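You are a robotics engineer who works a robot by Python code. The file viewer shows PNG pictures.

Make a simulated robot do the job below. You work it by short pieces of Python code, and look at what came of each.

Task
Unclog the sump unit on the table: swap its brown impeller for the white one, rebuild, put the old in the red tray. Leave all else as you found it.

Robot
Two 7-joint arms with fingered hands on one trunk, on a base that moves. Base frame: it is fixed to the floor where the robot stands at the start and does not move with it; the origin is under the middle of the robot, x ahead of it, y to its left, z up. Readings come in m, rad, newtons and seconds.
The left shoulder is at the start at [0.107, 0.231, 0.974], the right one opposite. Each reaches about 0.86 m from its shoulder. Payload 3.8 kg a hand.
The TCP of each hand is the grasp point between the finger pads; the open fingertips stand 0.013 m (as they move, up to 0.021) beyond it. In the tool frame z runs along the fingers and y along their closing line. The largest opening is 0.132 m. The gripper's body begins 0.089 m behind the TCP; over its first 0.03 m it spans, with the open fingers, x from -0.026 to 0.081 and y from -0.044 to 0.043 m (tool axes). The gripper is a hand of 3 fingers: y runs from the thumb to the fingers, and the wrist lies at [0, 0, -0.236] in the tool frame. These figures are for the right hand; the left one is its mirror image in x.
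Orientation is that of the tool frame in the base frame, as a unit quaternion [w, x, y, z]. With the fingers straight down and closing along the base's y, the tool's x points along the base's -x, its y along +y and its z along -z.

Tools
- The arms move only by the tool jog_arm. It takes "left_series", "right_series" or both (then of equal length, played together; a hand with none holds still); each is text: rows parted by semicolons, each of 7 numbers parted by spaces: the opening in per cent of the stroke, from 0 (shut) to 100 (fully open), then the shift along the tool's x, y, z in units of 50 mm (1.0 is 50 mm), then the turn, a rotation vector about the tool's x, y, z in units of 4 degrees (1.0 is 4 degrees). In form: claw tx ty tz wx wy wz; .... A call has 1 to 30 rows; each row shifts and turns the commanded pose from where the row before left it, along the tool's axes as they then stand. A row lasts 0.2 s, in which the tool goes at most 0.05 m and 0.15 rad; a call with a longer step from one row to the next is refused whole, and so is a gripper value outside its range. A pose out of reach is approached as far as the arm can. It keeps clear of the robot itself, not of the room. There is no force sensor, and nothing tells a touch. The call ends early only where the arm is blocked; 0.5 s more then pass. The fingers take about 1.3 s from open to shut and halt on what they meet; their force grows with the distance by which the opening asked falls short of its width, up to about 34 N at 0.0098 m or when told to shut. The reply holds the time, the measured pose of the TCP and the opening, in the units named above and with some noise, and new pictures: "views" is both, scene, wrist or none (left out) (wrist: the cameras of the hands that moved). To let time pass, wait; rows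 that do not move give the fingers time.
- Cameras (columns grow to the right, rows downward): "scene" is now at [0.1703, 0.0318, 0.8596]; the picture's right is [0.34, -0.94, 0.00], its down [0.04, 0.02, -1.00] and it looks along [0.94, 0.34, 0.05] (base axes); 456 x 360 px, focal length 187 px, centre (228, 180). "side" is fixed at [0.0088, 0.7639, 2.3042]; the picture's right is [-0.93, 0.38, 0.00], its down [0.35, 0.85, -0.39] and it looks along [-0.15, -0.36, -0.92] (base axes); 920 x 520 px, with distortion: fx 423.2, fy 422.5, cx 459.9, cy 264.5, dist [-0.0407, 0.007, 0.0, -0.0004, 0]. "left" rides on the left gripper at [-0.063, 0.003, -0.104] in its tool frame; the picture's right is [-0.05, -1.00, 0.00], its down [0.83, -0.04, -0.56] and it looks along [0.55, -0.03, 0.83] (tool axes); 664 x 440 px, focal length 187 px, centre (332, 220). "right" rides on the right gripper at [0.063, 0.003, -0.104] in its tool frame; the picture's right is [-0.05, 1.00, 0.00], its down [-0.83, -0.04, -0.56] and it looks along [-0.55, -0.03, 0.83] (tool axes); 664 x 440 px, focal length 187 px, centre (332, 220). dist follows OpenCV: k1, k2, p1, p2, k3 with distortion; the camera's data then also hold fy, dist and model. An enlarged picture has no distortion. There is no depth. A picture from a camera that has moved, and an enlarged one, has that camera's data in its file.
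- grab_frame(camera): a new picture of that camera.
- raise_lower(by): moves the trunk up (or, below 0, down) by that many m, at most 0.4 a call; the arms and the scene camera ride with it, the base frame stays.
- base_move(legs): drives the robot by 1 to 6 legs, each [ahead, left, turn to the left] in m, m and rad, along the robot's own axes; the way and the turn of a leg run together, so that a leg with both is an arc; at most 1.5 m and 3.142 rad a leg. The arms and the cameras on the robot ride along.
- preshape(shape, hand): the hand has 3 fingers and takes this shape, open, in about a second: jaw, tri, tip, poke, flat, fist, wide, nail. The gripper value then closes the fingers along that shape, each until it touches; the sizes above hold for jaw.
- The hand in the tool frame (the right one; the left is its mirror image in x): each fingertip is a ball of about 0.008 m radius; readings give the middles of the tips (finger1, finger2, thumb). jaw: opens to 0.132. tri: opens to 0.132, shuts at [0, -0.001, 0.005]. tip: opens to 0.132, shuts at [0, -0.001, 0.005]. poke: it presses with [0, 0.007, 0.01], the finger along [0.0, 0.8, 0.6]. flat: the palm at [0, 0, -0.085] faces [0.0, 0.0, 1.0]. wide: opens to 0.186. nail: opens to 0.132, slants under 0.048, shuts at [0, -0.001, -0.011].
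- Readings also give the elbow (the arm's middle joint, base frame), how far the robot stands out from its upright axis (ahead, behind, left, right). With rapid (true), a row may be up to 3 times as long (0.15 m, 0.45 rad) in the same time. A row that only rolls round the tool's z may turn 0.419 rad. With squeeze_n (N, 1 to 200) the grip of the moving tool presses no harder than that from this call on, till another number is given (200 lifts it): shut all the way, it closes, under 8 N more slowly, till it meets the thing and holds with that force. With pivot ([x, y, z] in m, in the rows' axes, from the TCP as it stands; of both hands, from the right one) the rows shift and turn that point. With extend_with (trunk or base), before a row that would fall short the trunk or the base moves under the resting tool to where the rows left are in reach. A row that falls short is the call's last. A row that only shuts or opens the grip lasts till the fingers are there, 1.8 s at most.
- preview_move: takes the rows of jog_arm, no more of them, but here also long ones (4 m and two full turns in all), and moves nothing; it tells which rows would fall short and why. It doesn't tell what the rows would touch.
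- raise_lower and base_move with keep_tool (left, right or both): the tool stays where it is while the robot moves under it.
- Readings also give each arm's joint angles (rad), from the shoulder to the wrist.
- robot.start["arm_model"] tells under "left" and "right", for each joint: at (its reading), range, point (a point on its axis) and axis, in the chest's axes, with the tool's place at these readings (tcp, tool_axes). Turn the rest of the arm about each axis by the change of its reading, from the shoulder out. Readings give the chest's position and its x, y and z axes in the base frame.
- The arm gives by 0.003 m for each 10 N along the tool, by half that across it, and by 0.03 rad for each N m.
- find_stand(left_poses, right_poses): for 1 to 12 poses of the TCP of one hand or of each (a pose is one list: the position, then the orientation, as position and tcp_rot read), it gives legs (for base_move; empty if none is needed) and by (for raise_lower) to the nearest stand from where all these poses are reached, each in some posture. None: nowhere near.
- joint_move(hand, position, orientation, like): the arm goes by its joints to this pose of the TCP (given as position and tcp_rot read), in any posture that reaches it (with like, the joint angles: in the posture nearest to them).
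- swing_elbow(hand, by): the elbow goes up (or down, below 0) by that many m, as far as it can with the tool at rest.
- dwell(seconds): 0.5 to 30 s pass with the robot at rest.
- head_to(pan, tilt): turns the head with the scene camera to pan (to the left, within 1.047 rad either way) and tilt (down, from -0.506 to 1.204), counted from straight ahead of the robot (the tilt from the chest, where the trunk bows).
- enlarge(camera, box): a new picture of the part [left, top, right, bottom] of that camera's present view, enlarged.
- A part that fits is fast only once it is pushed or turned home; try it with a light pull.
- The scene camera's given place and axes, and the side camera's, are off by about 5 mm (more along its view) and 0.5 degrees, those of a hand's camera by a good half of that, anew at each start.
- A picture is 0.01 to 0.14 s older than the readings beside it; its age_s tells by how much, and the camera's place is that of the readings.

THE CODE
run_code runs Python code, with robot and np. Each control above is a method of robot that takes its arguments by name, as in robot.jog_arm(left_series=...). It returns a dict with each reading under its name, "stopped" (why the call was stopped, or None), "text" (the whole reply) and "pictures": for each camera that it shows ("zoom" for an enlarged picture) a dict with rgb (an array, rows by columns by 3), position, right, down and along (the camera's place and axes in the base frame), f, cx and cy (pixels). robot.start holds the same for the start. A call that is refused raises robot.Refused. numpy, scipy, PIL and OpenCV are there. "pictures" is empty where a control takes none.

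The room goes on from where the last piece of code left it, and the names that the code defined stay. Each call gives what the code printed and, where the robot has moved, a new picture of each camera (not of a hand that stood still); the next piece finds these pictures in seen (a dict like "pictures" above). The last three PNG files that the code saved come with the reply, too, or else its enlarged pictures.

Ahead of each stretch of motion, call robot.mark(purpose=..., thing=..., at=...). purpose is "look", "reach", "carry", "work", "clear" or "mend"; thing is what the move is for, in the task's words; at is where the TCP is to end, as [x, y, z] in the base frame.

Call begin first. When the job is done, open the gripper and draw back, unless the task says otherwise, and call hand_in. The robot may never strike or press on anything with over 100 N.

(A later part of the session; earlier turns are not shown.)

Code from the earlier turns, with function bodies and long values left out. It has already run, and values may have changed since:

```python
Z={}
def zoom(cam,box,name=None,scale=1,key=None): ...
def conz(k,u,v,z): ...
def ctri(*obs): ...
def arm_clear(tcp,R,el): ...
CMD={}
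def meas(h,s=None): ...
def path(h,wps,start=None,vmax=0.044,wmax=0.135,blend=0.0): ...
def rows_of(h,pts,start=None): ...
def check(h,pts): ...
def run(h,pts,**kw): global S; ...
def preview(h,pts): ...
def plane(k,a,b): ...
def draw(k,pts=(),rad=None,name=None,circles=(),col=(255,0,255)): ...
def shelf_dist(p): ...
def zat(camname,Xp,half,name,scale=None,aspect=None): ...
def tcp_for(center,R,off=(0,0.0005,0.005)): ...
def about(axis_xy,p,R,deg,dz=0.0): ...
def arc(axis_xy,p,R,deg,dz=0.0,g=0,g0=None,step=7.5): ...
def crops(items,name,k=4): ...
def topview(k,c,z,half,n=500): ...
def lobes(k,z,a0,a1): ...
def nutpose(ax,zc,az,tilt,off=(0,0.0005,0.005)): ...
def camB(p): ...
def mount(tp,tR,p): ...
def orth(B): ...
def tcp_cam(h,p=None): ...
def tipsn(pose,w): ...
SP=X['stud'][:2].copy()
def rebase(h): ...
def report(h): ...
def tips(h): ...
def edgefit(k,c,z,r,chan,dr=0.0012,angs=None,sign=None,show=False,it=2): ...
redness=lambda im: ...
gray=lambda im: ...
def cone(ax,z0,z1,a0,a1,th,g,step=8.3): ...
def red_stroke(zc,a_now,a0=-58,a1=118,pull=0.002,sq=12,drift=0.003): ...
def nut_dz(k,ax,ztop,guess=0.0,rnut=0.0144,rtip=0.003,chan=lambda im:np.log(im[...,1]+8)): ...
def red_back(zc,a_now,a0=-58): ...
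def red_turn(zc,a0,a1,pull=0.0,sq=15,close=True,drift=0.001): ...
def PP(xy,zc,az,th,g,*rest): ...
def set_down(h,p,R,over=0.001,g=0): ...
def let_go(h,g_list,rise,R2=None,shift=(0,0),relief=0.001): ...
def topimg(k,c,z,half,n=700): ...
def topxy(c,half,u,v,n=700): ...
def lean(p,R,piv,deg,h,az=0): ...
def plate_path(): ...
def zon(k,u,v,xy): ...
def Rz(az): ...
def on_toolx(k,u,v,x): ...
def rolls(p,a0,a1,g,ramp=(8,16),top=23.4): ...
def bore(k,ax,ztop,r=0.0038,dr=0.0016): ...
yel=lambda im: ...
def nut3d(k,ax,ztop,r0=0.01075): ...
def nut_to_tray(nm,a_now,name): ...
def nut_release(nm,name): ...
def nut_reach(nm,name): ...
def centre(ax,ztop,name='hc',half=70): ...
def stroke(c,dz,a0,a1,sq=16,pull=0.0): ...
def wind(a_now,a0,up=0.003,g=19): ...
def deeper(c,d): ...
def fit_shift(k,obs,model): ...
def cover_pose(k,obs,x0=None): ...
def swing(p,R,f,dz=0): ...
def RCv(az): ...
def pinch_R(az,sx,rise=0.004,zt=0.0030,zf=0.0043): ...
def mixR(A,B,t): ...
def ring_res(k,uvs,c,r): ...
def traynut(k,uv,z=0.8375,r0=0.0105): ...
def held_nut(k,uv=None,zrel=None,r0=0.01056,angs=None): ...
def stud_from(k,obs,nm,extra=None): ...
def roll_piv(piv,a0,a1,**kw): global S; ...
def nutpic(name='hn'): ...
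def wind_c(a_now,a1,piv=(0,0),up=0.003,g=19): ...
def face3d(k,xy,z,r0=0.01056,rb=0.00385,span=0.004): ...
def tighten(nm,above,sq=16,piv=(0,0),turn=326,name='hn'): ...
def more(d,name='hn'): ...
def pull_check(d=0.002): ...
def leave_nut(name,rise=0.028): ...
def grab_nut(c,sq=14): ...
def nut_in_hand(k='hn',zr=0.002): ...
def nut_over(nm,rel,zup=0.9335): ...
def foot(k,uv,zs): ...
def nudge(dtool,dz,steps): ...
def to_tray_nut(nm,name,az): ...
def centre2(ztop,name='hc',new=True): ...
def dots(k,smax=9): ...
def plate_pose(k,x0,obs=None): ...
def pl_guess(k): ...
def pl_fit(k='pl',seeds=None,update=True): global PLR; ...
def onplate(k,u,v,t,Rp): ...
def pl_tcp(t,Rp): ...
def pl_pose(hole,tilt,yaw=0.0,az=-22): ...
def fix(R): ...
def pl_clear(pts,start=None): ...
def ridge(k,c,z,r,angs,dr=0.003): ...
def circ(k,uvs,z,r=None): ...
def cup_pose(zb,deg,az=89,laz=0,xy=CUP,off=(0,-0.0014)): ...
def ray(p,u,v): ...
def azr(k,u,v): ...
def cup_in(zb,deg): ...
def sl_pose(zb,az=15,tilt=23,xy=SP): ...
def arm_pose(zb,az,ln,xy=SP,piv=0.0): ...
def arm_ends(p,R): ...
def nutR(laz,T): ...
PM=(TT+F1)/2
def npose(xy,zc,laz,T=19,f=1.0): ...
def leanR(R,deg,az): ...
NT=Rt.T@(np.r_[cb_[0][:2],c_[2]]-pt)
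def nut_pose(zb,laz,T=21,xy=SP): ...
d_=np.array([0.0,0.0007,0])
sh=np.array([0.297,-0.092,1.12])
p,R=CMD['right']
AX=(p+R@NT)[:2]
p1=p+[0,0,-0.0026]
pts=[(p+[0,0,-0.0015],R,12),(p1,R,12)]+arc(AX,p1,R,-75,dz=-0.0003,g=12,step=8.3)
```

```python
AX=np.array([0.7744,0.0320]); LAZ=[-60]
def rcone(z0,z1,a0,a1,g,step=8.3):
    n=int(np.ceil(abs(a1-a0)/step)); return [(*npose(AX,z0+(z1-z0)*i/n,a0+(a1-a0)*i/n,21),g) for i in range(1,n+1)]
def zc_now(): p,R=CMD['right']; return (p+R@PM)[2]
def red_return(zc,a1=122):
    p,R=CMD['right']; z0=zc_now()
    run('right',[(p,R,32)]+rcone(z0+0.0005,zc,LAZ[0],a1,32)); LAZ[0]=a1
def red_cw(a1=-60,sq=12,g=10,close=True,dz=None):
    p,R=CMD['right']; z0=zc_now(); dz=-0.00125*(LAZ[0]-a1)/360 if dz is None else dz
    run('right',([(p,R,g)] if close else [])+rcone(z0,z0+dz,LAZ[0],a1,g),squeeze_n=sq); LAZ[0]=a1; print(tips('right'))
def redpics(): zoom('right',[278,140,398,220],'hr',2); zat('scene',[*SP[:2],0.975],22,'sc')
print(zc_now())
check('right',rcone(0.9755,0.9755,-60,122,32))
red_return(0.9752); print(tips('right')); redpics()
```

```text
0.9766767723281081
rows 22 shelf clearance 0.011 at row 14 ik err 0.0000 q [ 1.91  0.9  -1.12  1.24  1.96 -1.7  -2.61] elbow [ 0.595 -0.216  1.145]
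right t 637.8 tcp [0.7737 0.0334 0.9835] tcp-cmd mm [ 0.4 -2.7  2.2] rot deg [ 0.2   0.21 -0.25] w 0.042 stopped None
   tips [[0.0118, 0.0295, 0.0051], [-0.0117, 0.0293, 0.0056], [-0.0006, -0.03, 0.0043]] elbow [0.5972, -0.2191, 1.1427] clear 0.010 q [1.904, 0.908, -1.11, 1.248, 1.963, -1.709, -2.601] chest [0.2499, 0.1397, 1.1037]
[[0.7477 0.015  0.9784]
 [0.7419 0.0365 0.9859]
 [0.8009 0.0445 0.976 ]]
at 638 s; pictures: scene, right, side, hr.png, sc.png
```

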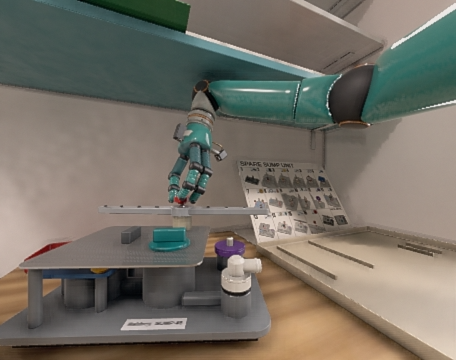

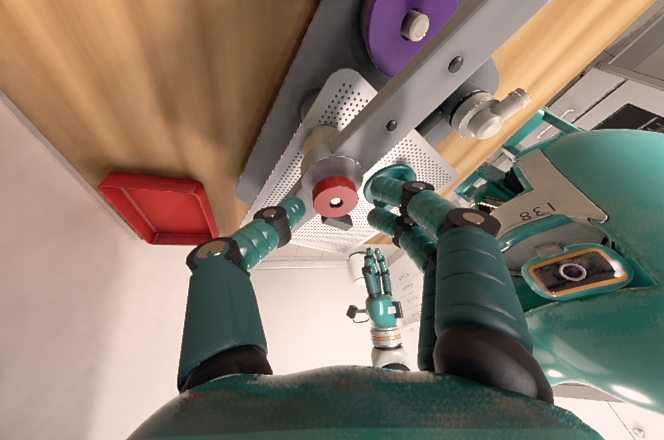

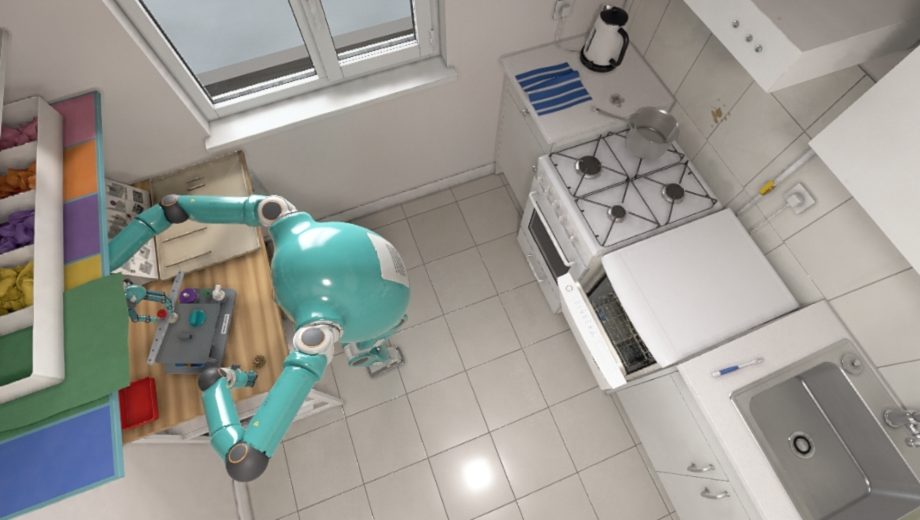

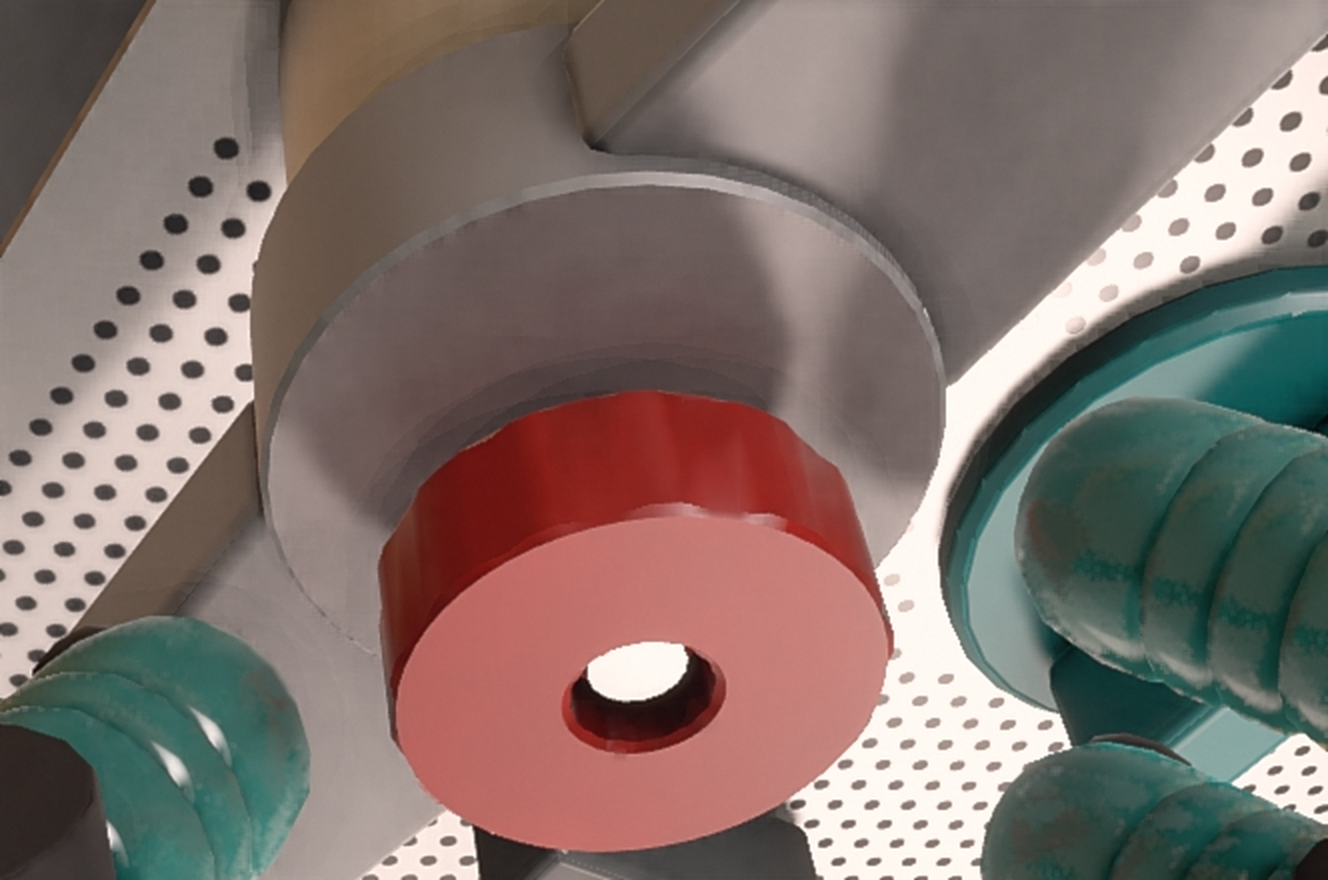

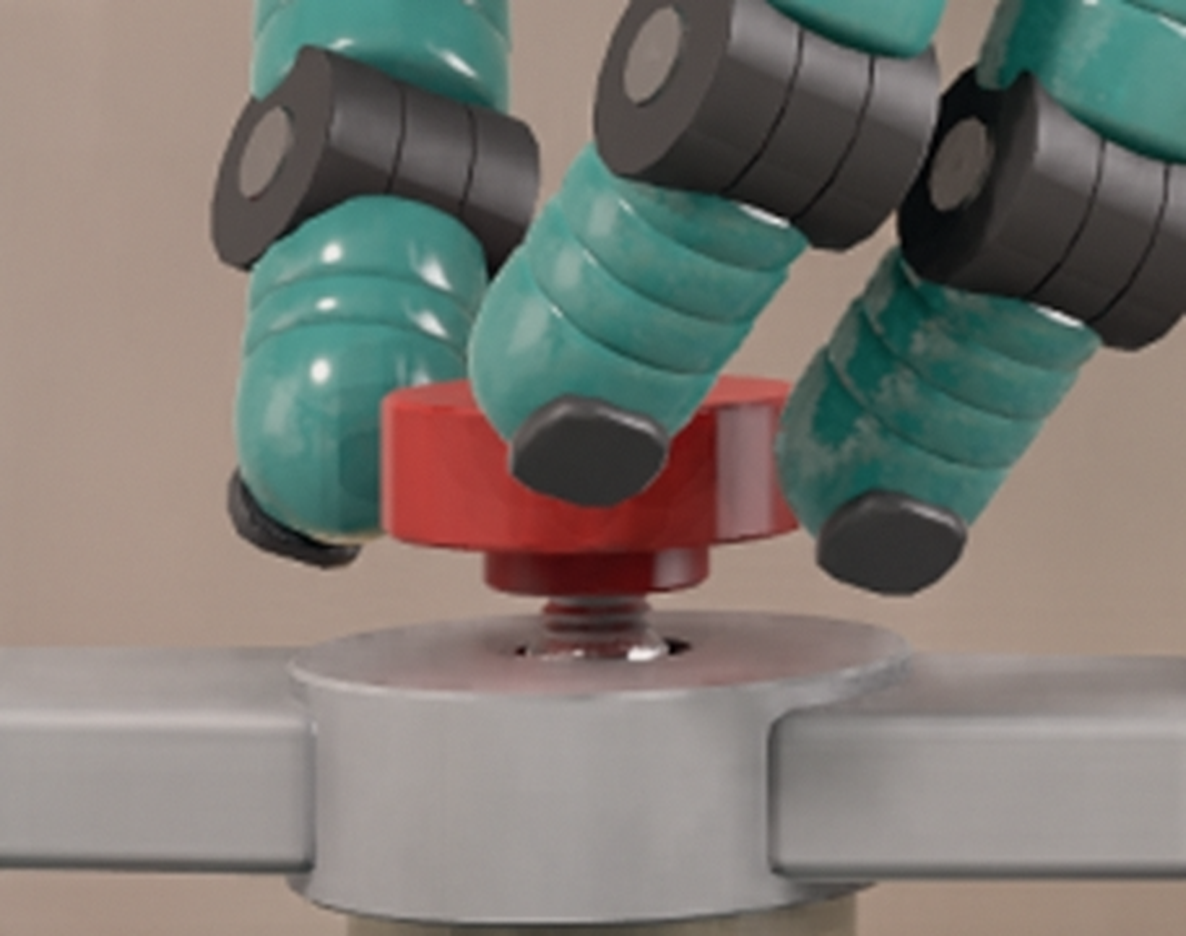

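```python
red_cw(); TURN=[75+182]; redpics()
```

```text
right t 643.4 tcp [0.7748 0.0261 0.9834] tcp-cmd mm [-0.5 -1.9  2.7] rot deg [ 0.23 -0.26 -0.55] w 0.0209 stopped None
   tips [[0.0124, 0.02, 0.0048], [-0.0121, 0.0109, 0.0031], [-0.0001, -0.0195, 0.0039]] elbow [0.5987, -0.1755, 1.1975] clear 0.011 q [2.108, 0.826, -1.374, 1.595, 1.506, -1.785, 0.946] chest [0.2501, 0.141, 1.1082]
[[0.7922 0.0414 0.9773]
 [0.7885 0.017  0.9859]
 [0.7571 0.0195 0.9773]]
at 643 s; pictures: scene, right, side, hr.png, sc.png
```

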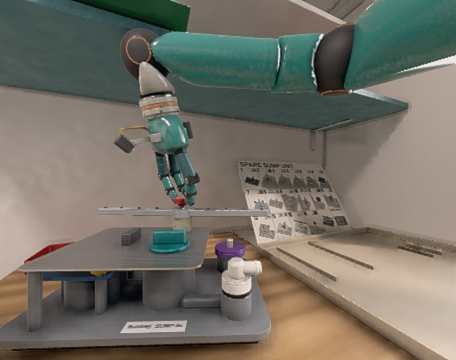

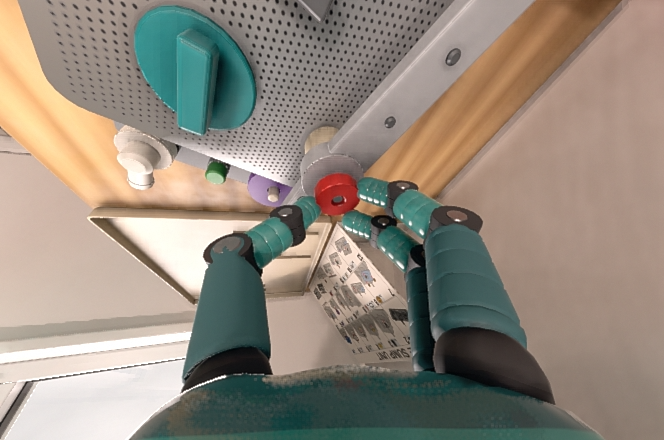

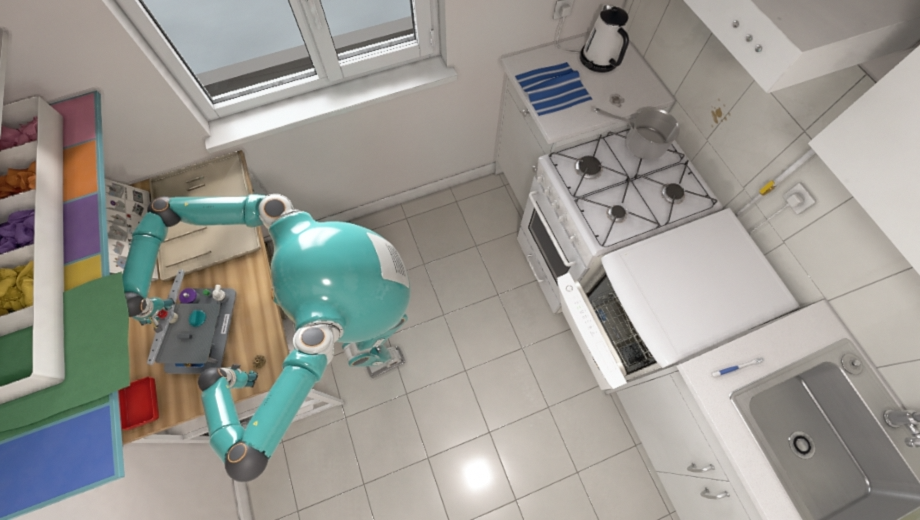

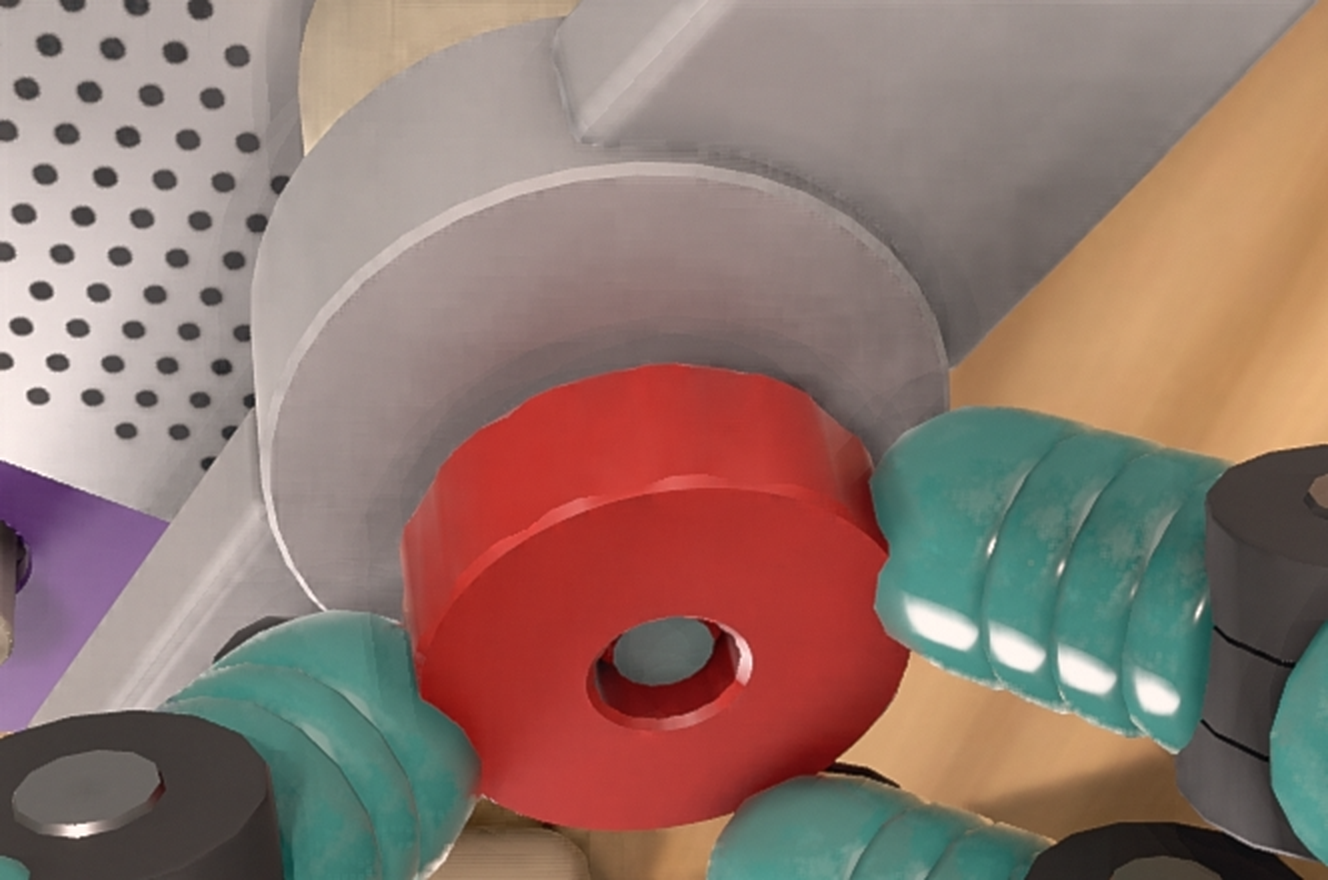

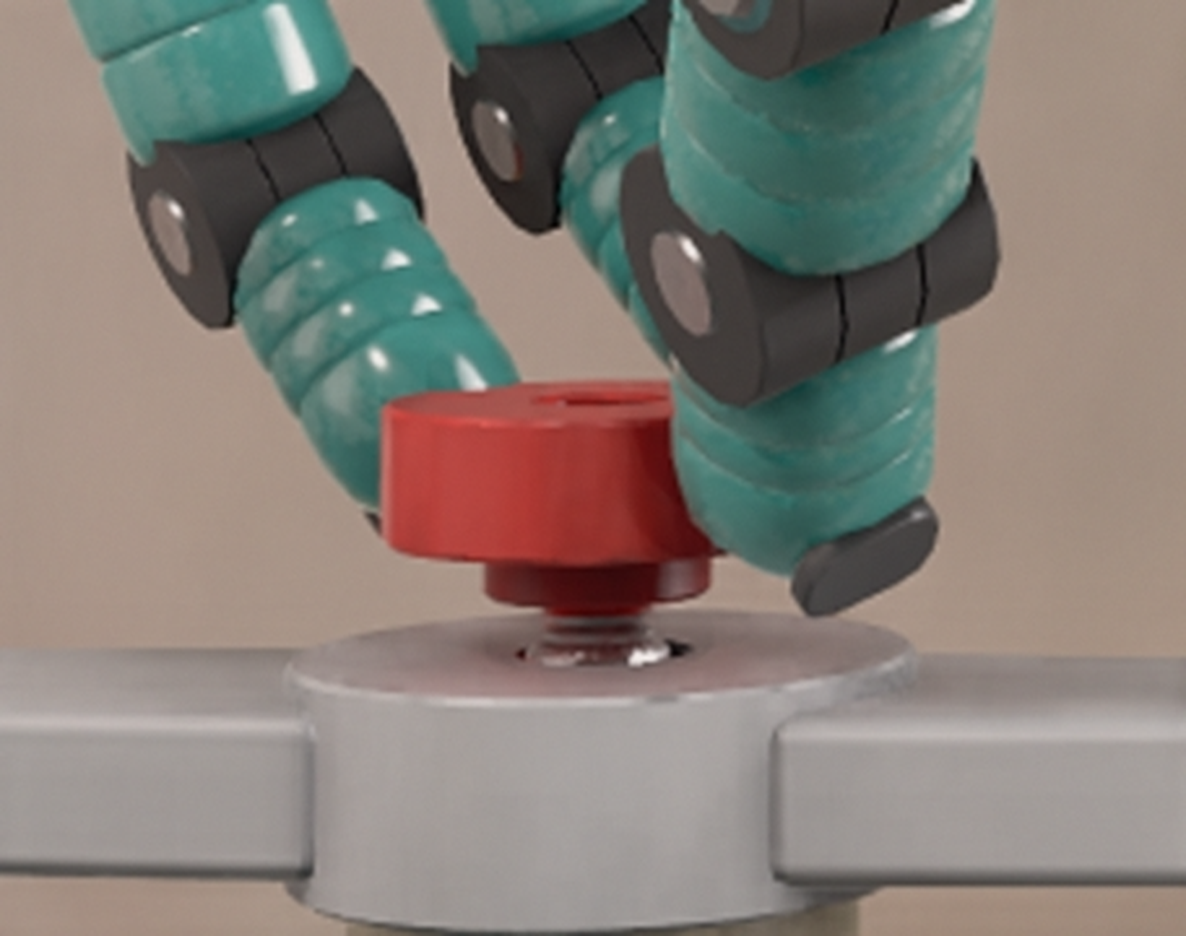

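```python
for zc in (0.9745,0.9739):
    red_return(zc); red_cw(); TURN[0]+=182
print(TURN); redpics()
```

```text
right t 649.5 tcp [0.7739 0.0337 0.983 ] tcp-cmd mm [ 0.6 -2.4  2.4] rot deg [-0.04  0.03  0.  ] w 0.0423 stopped None
   tips [[0.0114, 0.0291, 0.0045], [-0.0116, 0.0292, 0.0051], [-0.0003, -0.0289, 0.0041]] elbow [0.5934, -0.2164, 1.1412] clear 0.010 q [1.906, 0.906, -1.103, 1.25, 1.957, -1.714, -2.601] chest [0.2523, 0.1402, 1.1024]
right t 655.1 tcp [0.774  0.0257 0.9832] tcp-cmd mm [-1.3 -2.2  3.2] rot deg [ 0.19 -0.17 -0.22] w 0.0223 stopped None
   tips [[0.012, 0.0201, 0.006], [-0.0116, 0.0108, 0.0022], [-0.0007, -0.019, 0.0024]] elbow [0.5998, -0.1761, 1.1984] clear 0.012 q [2.142, 0.833, -1.398, 1.6, 1.525, -1.775, 0.942] chest [0.2523, 0.1403, 1.1024]
[[0.7918 0.0405 0.9761]
 [0.7874 0.0174 0.9864]
 [0.7566 0.0191 0.9788]]
right t 660.9 tcp [0.7723 0.0347 0.9847] tcp-cmd mm [-1.  -1.3  4.7] rot deg [0.39 0.03 0.01] w 0.0431 stopped None
   tips [[0.0124, 0.0298, 0.0053], [-0.0124, 0.0286, 0.0054], [0.0003, -0.0302, 0.0044]] elbow [0.5948, -0.2184, 1.1457] clear 0.009 q [1.908, 0.909, -1.119, 1.25, 1.97, -1.702, -2.608] chest [0.2509, 0.1398, 1.1051]
right t 666.5 tcp [0.7747 0.0258 0.9832] tcp-cmd mm [-0.6 -2.1  3.9] rot deg [ 0.22 -0.14 -0.6 ] w 0.0217 stopped None
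   tips [[0.0126, 0.0198, 0.0046], [-0.0116, 0.0095, 0.0025], [0.0004, -0.0183, 0.0047]] elbow [0.5989, -0.1764, 1.1996] clear 0.011 q [2.159, 0.834, -1.419, 1.595, 1.539, -1.765, 0.946] chest [0.2517, 0.1401, 1.1016]
[[0.7918 0.0414 0.9772]
 [0.7868 0.017  0.986 ]
 [0.7581 0.0199 0.9764]]
[621]
at 666 s; pictures: scene, side, hr.png, sc.png
```

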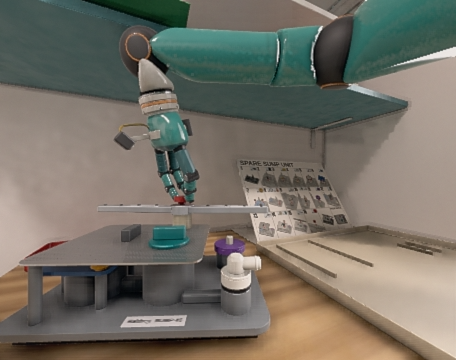

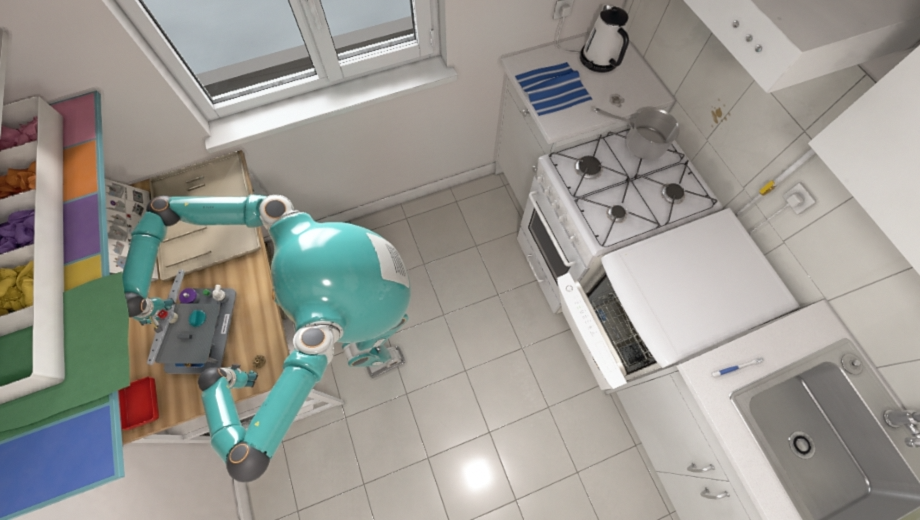

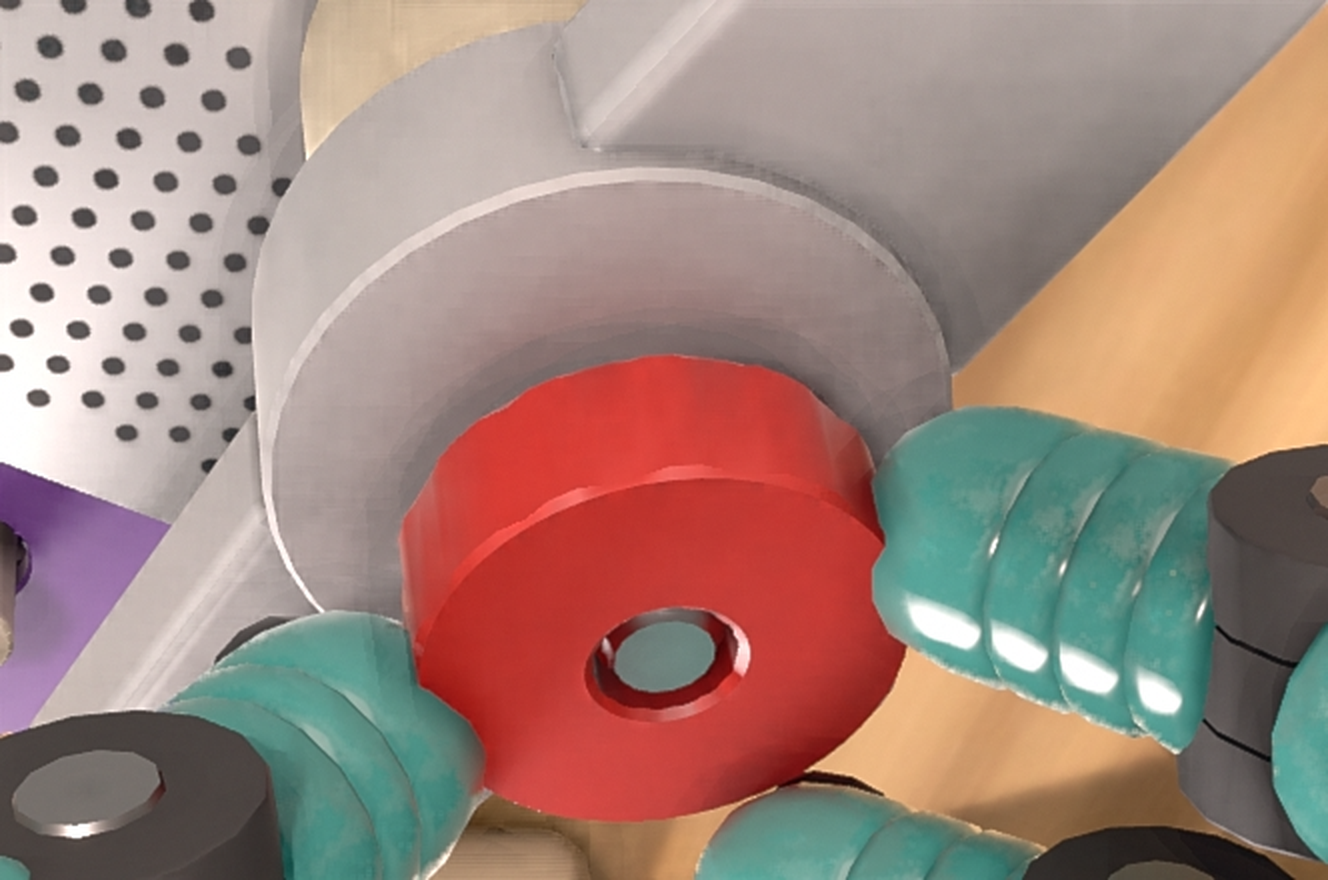

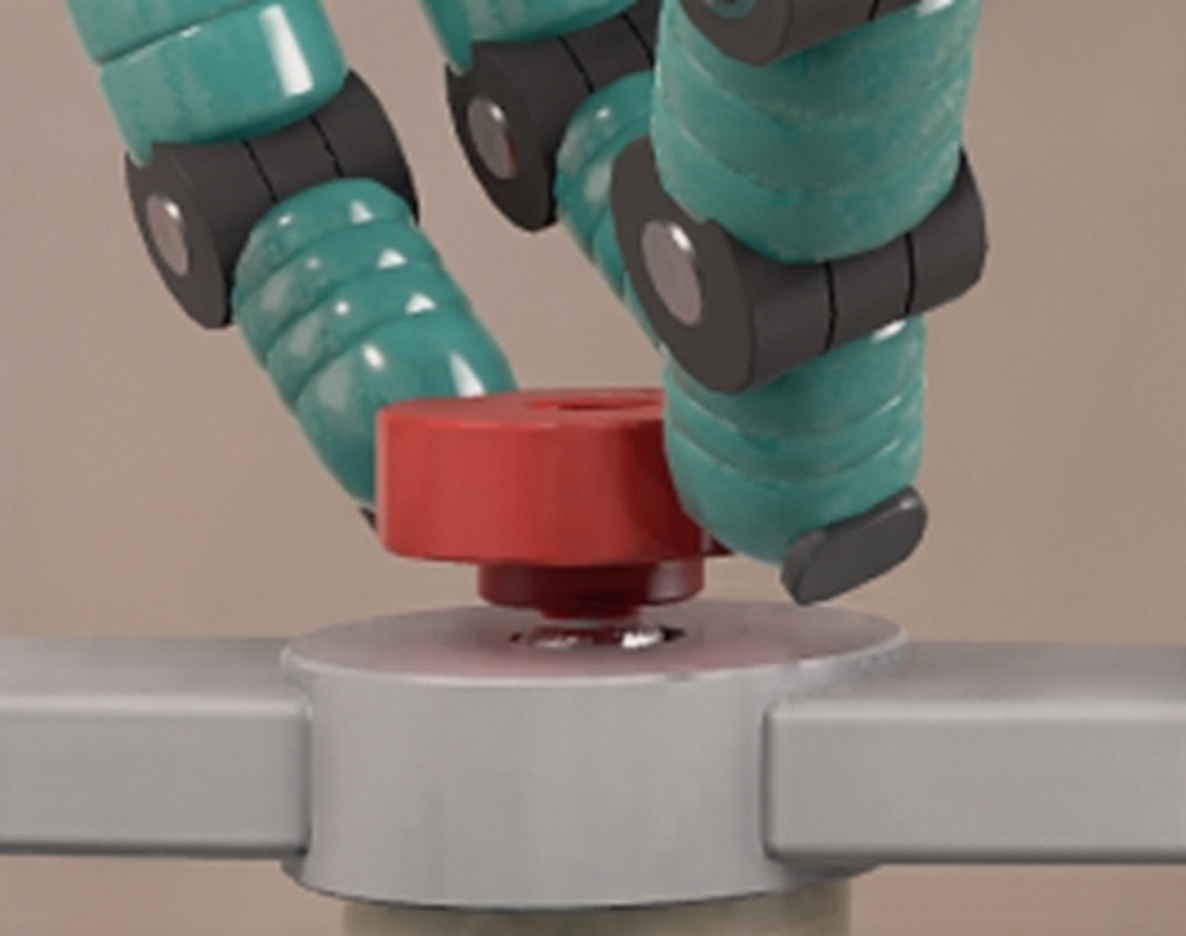

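```python
for zc in (0.9716,0.9706):
    red_return(zc); red_cw(); TURN[0]+=182
print(TURN); redpics()
```

```text
right t 672.3 tcp [0.7717 0.0334 0.98  ] tcp-cmd mm [-1.6 -2.6  2.3] rot deg [ 0.22 -0.21 -0.45] w 0.0423 stopped None
   tips [[0.0122, 0.0287, 0.0048], [-0.0121, 0.0286, 0.0051], [0.0007, -0.0297, 0.0039]] elbow [0.5947, -0.2198, 1.1452] clear 0.013 q [1.899, 0.922, -1.126, 1.274, 1.969, -1.681, -2.597] chest [0.2503, 0.1403, 1.105]
right t 677.9 tcp [0.7745 0.0244 0.9793] tcp-cmd mm [-0.9 -3.5  2.3] rot deg [ 0.3  -0.17 -0.4 ] w 0.0243 stopped None
   tips [[0.0115, 0.0199, 0.0049], [-0.0119, 0.0138, 0.003], [0.0001, -0.0187, 0.0033]] elbow [0.5975, -0.1788, 1.201] clear 0.015 q [2.14, 0.834, -1.417, 1.607, 1.529, -1.754, 0.955] chest [0.2507, 0.1404, 1.1048]
[[0.7919 0.039  0.9734]
 [0.7908 0.0164 0.9822]
 [0.7573 0.0185 0.9739]]
right t 683.7 tcp [0.7729 0.033  0.9806] tcp-cmd mm [-0.4 -3.   3.9] rot deg [ 0.28 -0.25 -0.21] w 0.0415 stopped None
   tips [[0.0115, 0.0285, 0.0058], [-0.0124, 0.0287, 0.0048], [0.0005, -0.0297, 0.004]] elbow [0.5938, -0.222, 1.1457] clear 0.012 q [1.906, 0.922, -1.133, 1.269, 1.974, -1.682, -2.602] chest [0.2503, 0.1403, 1.1048]
right t 689.6 tcp [0.7742 0.0251 0.9798] tcp-cmd mm [-1.2 -2.8  3.7] rot deg [ 0.2  -0.14 -0.38] w 0.0234 stopped None
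   tips [[0.0115, 0.0204, 0.0045], [-0.0121, 0.0163, 0.0032], [-0.0008, -0.0178, 0.0037]] elbow [0.5991, -0.1768, 1.2032] clear 0.015 q [2.147, 0.831, -1.429, 1.602, 1.534, -1.751, 0.953] chest [0.2499, 0.1403, 1.1046]
[[0.792  0.0399 0.9742]
 [0.793  0.0176 0.9829]
 [0.7581 0.0184 0.9744]]
[985]
at 690 s; pictures: scene, right, side, hr.png, sc.png
```

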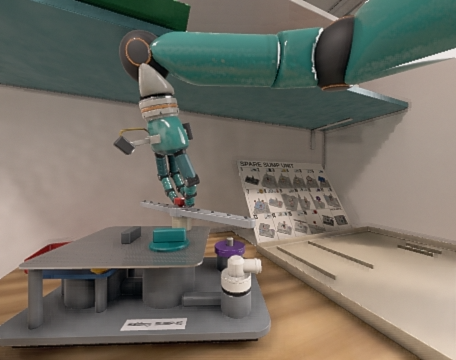

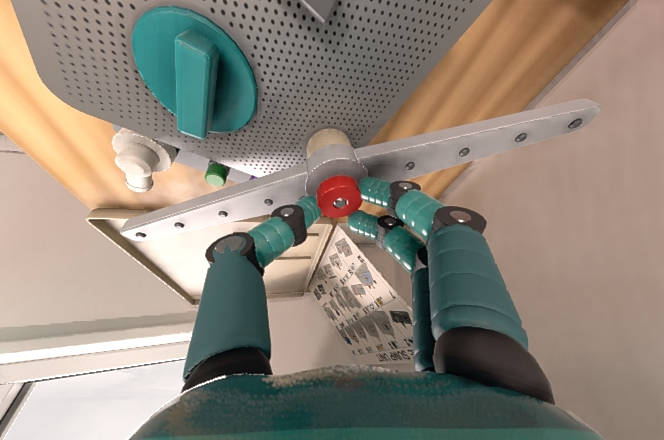

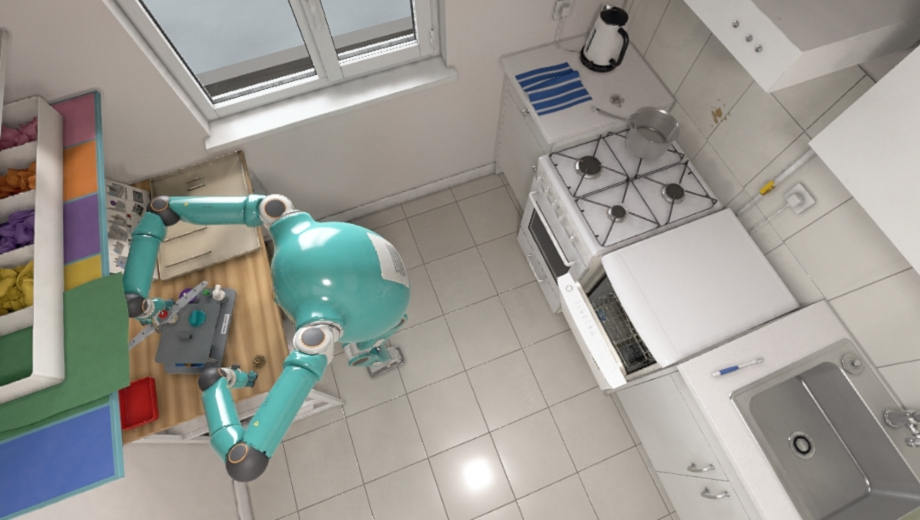

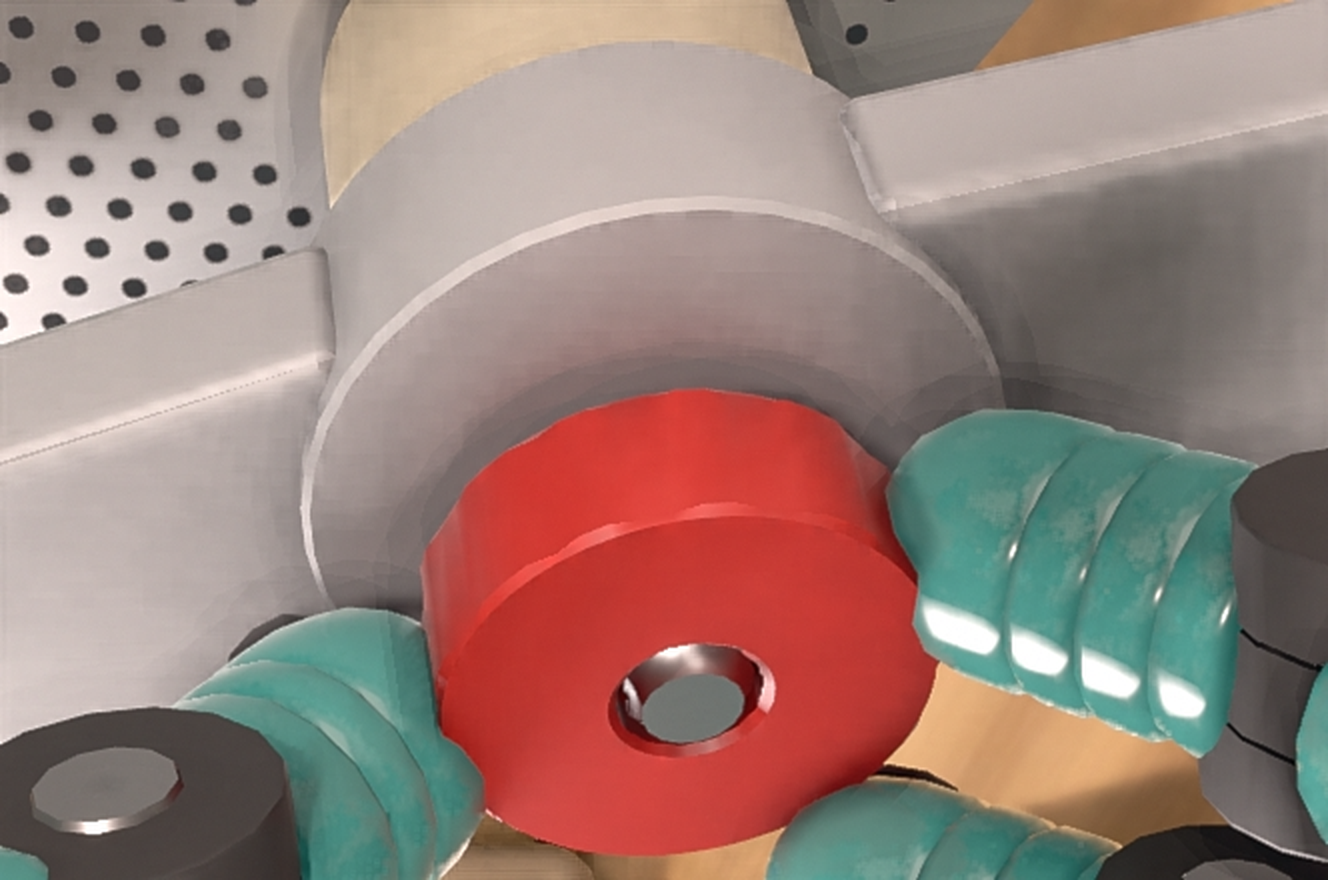

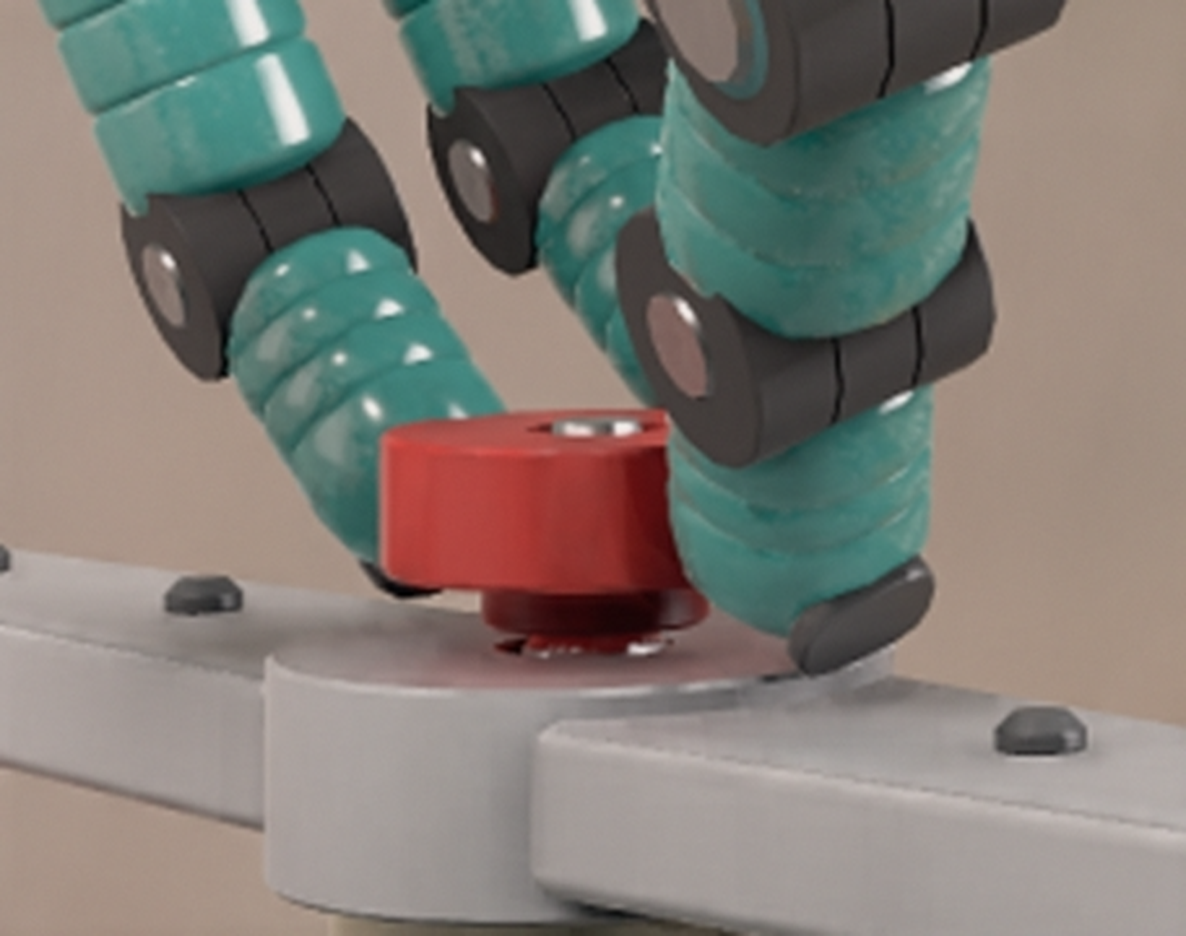

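```python
Z['rw']=dict(seen['right'],cam='right')
A_,B_=conz('rw',141,236,0.962),conz('rw',575,122,0.962); print('arm heading',np.degrees(np.arctan2(*(B_-A_)[[1,0]])))
p,R=CMD['right']; z0=zc_now()
run('right',[(p+[0,0,0.0012],R,20),(p+[0,0,0.0018],R,32)]+rcone(z0+0.002,0.9712,-60,122,32)); LAZ[0]=122
red_cw(a1=2,sq=18,g=8,dz=0.0); TURN[0]+=120
print(TURN); redpics()
```

```text
arm heading 25.62683214343931
right t 695.6 tcp [0.7722 0.0349 0.9813] tcp-cmd mm [-1.1 -1.1  4. ] rot deg [ 0.27 -0.31 -0.07] w 0.0423 stopped None
   tips [[0.0118, 0.0287, 0.0047], [-0.0118, 0.029, 0.0049], [-0.0001, -0.0307, 0.0036]] elbow [0.5948, -0.221, 1.1446] clear 0.012 q [1.901, 0.918, -1.126, 1.271, 1.969, -1.684, -2.602] chest [0.2501, 0.1402, 1.1051]
right t 699.8 tcp [0.7793 0.0285 0.9806] tcp-cmd mm [ 0.8 -2.5  3.3] rot deg [0.23 0.01 0.06] w 0.0215 stopped None
   tips [[0.0121, 0.0202, 0.0053], [-0.0111, 0.0081, -0.0002], [0.0001, -0.0187, 0.0037]] elbow [0.5666, -0.2545, 1.1931] clear 0.028 q [2.077, 1.087, -1.356, 1.855, 1.492, -1.403, -0.089] chest [0.2528, 0.1399, 1.1026]
[[0.7741 0.0511 0.9741]
 [0.7909 0.0338 0.9856]
 [0.7768 0.0105 0.9748]]
[1105]
at 700 s; pictures: scene, right, side, hr.png, sc.png
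```

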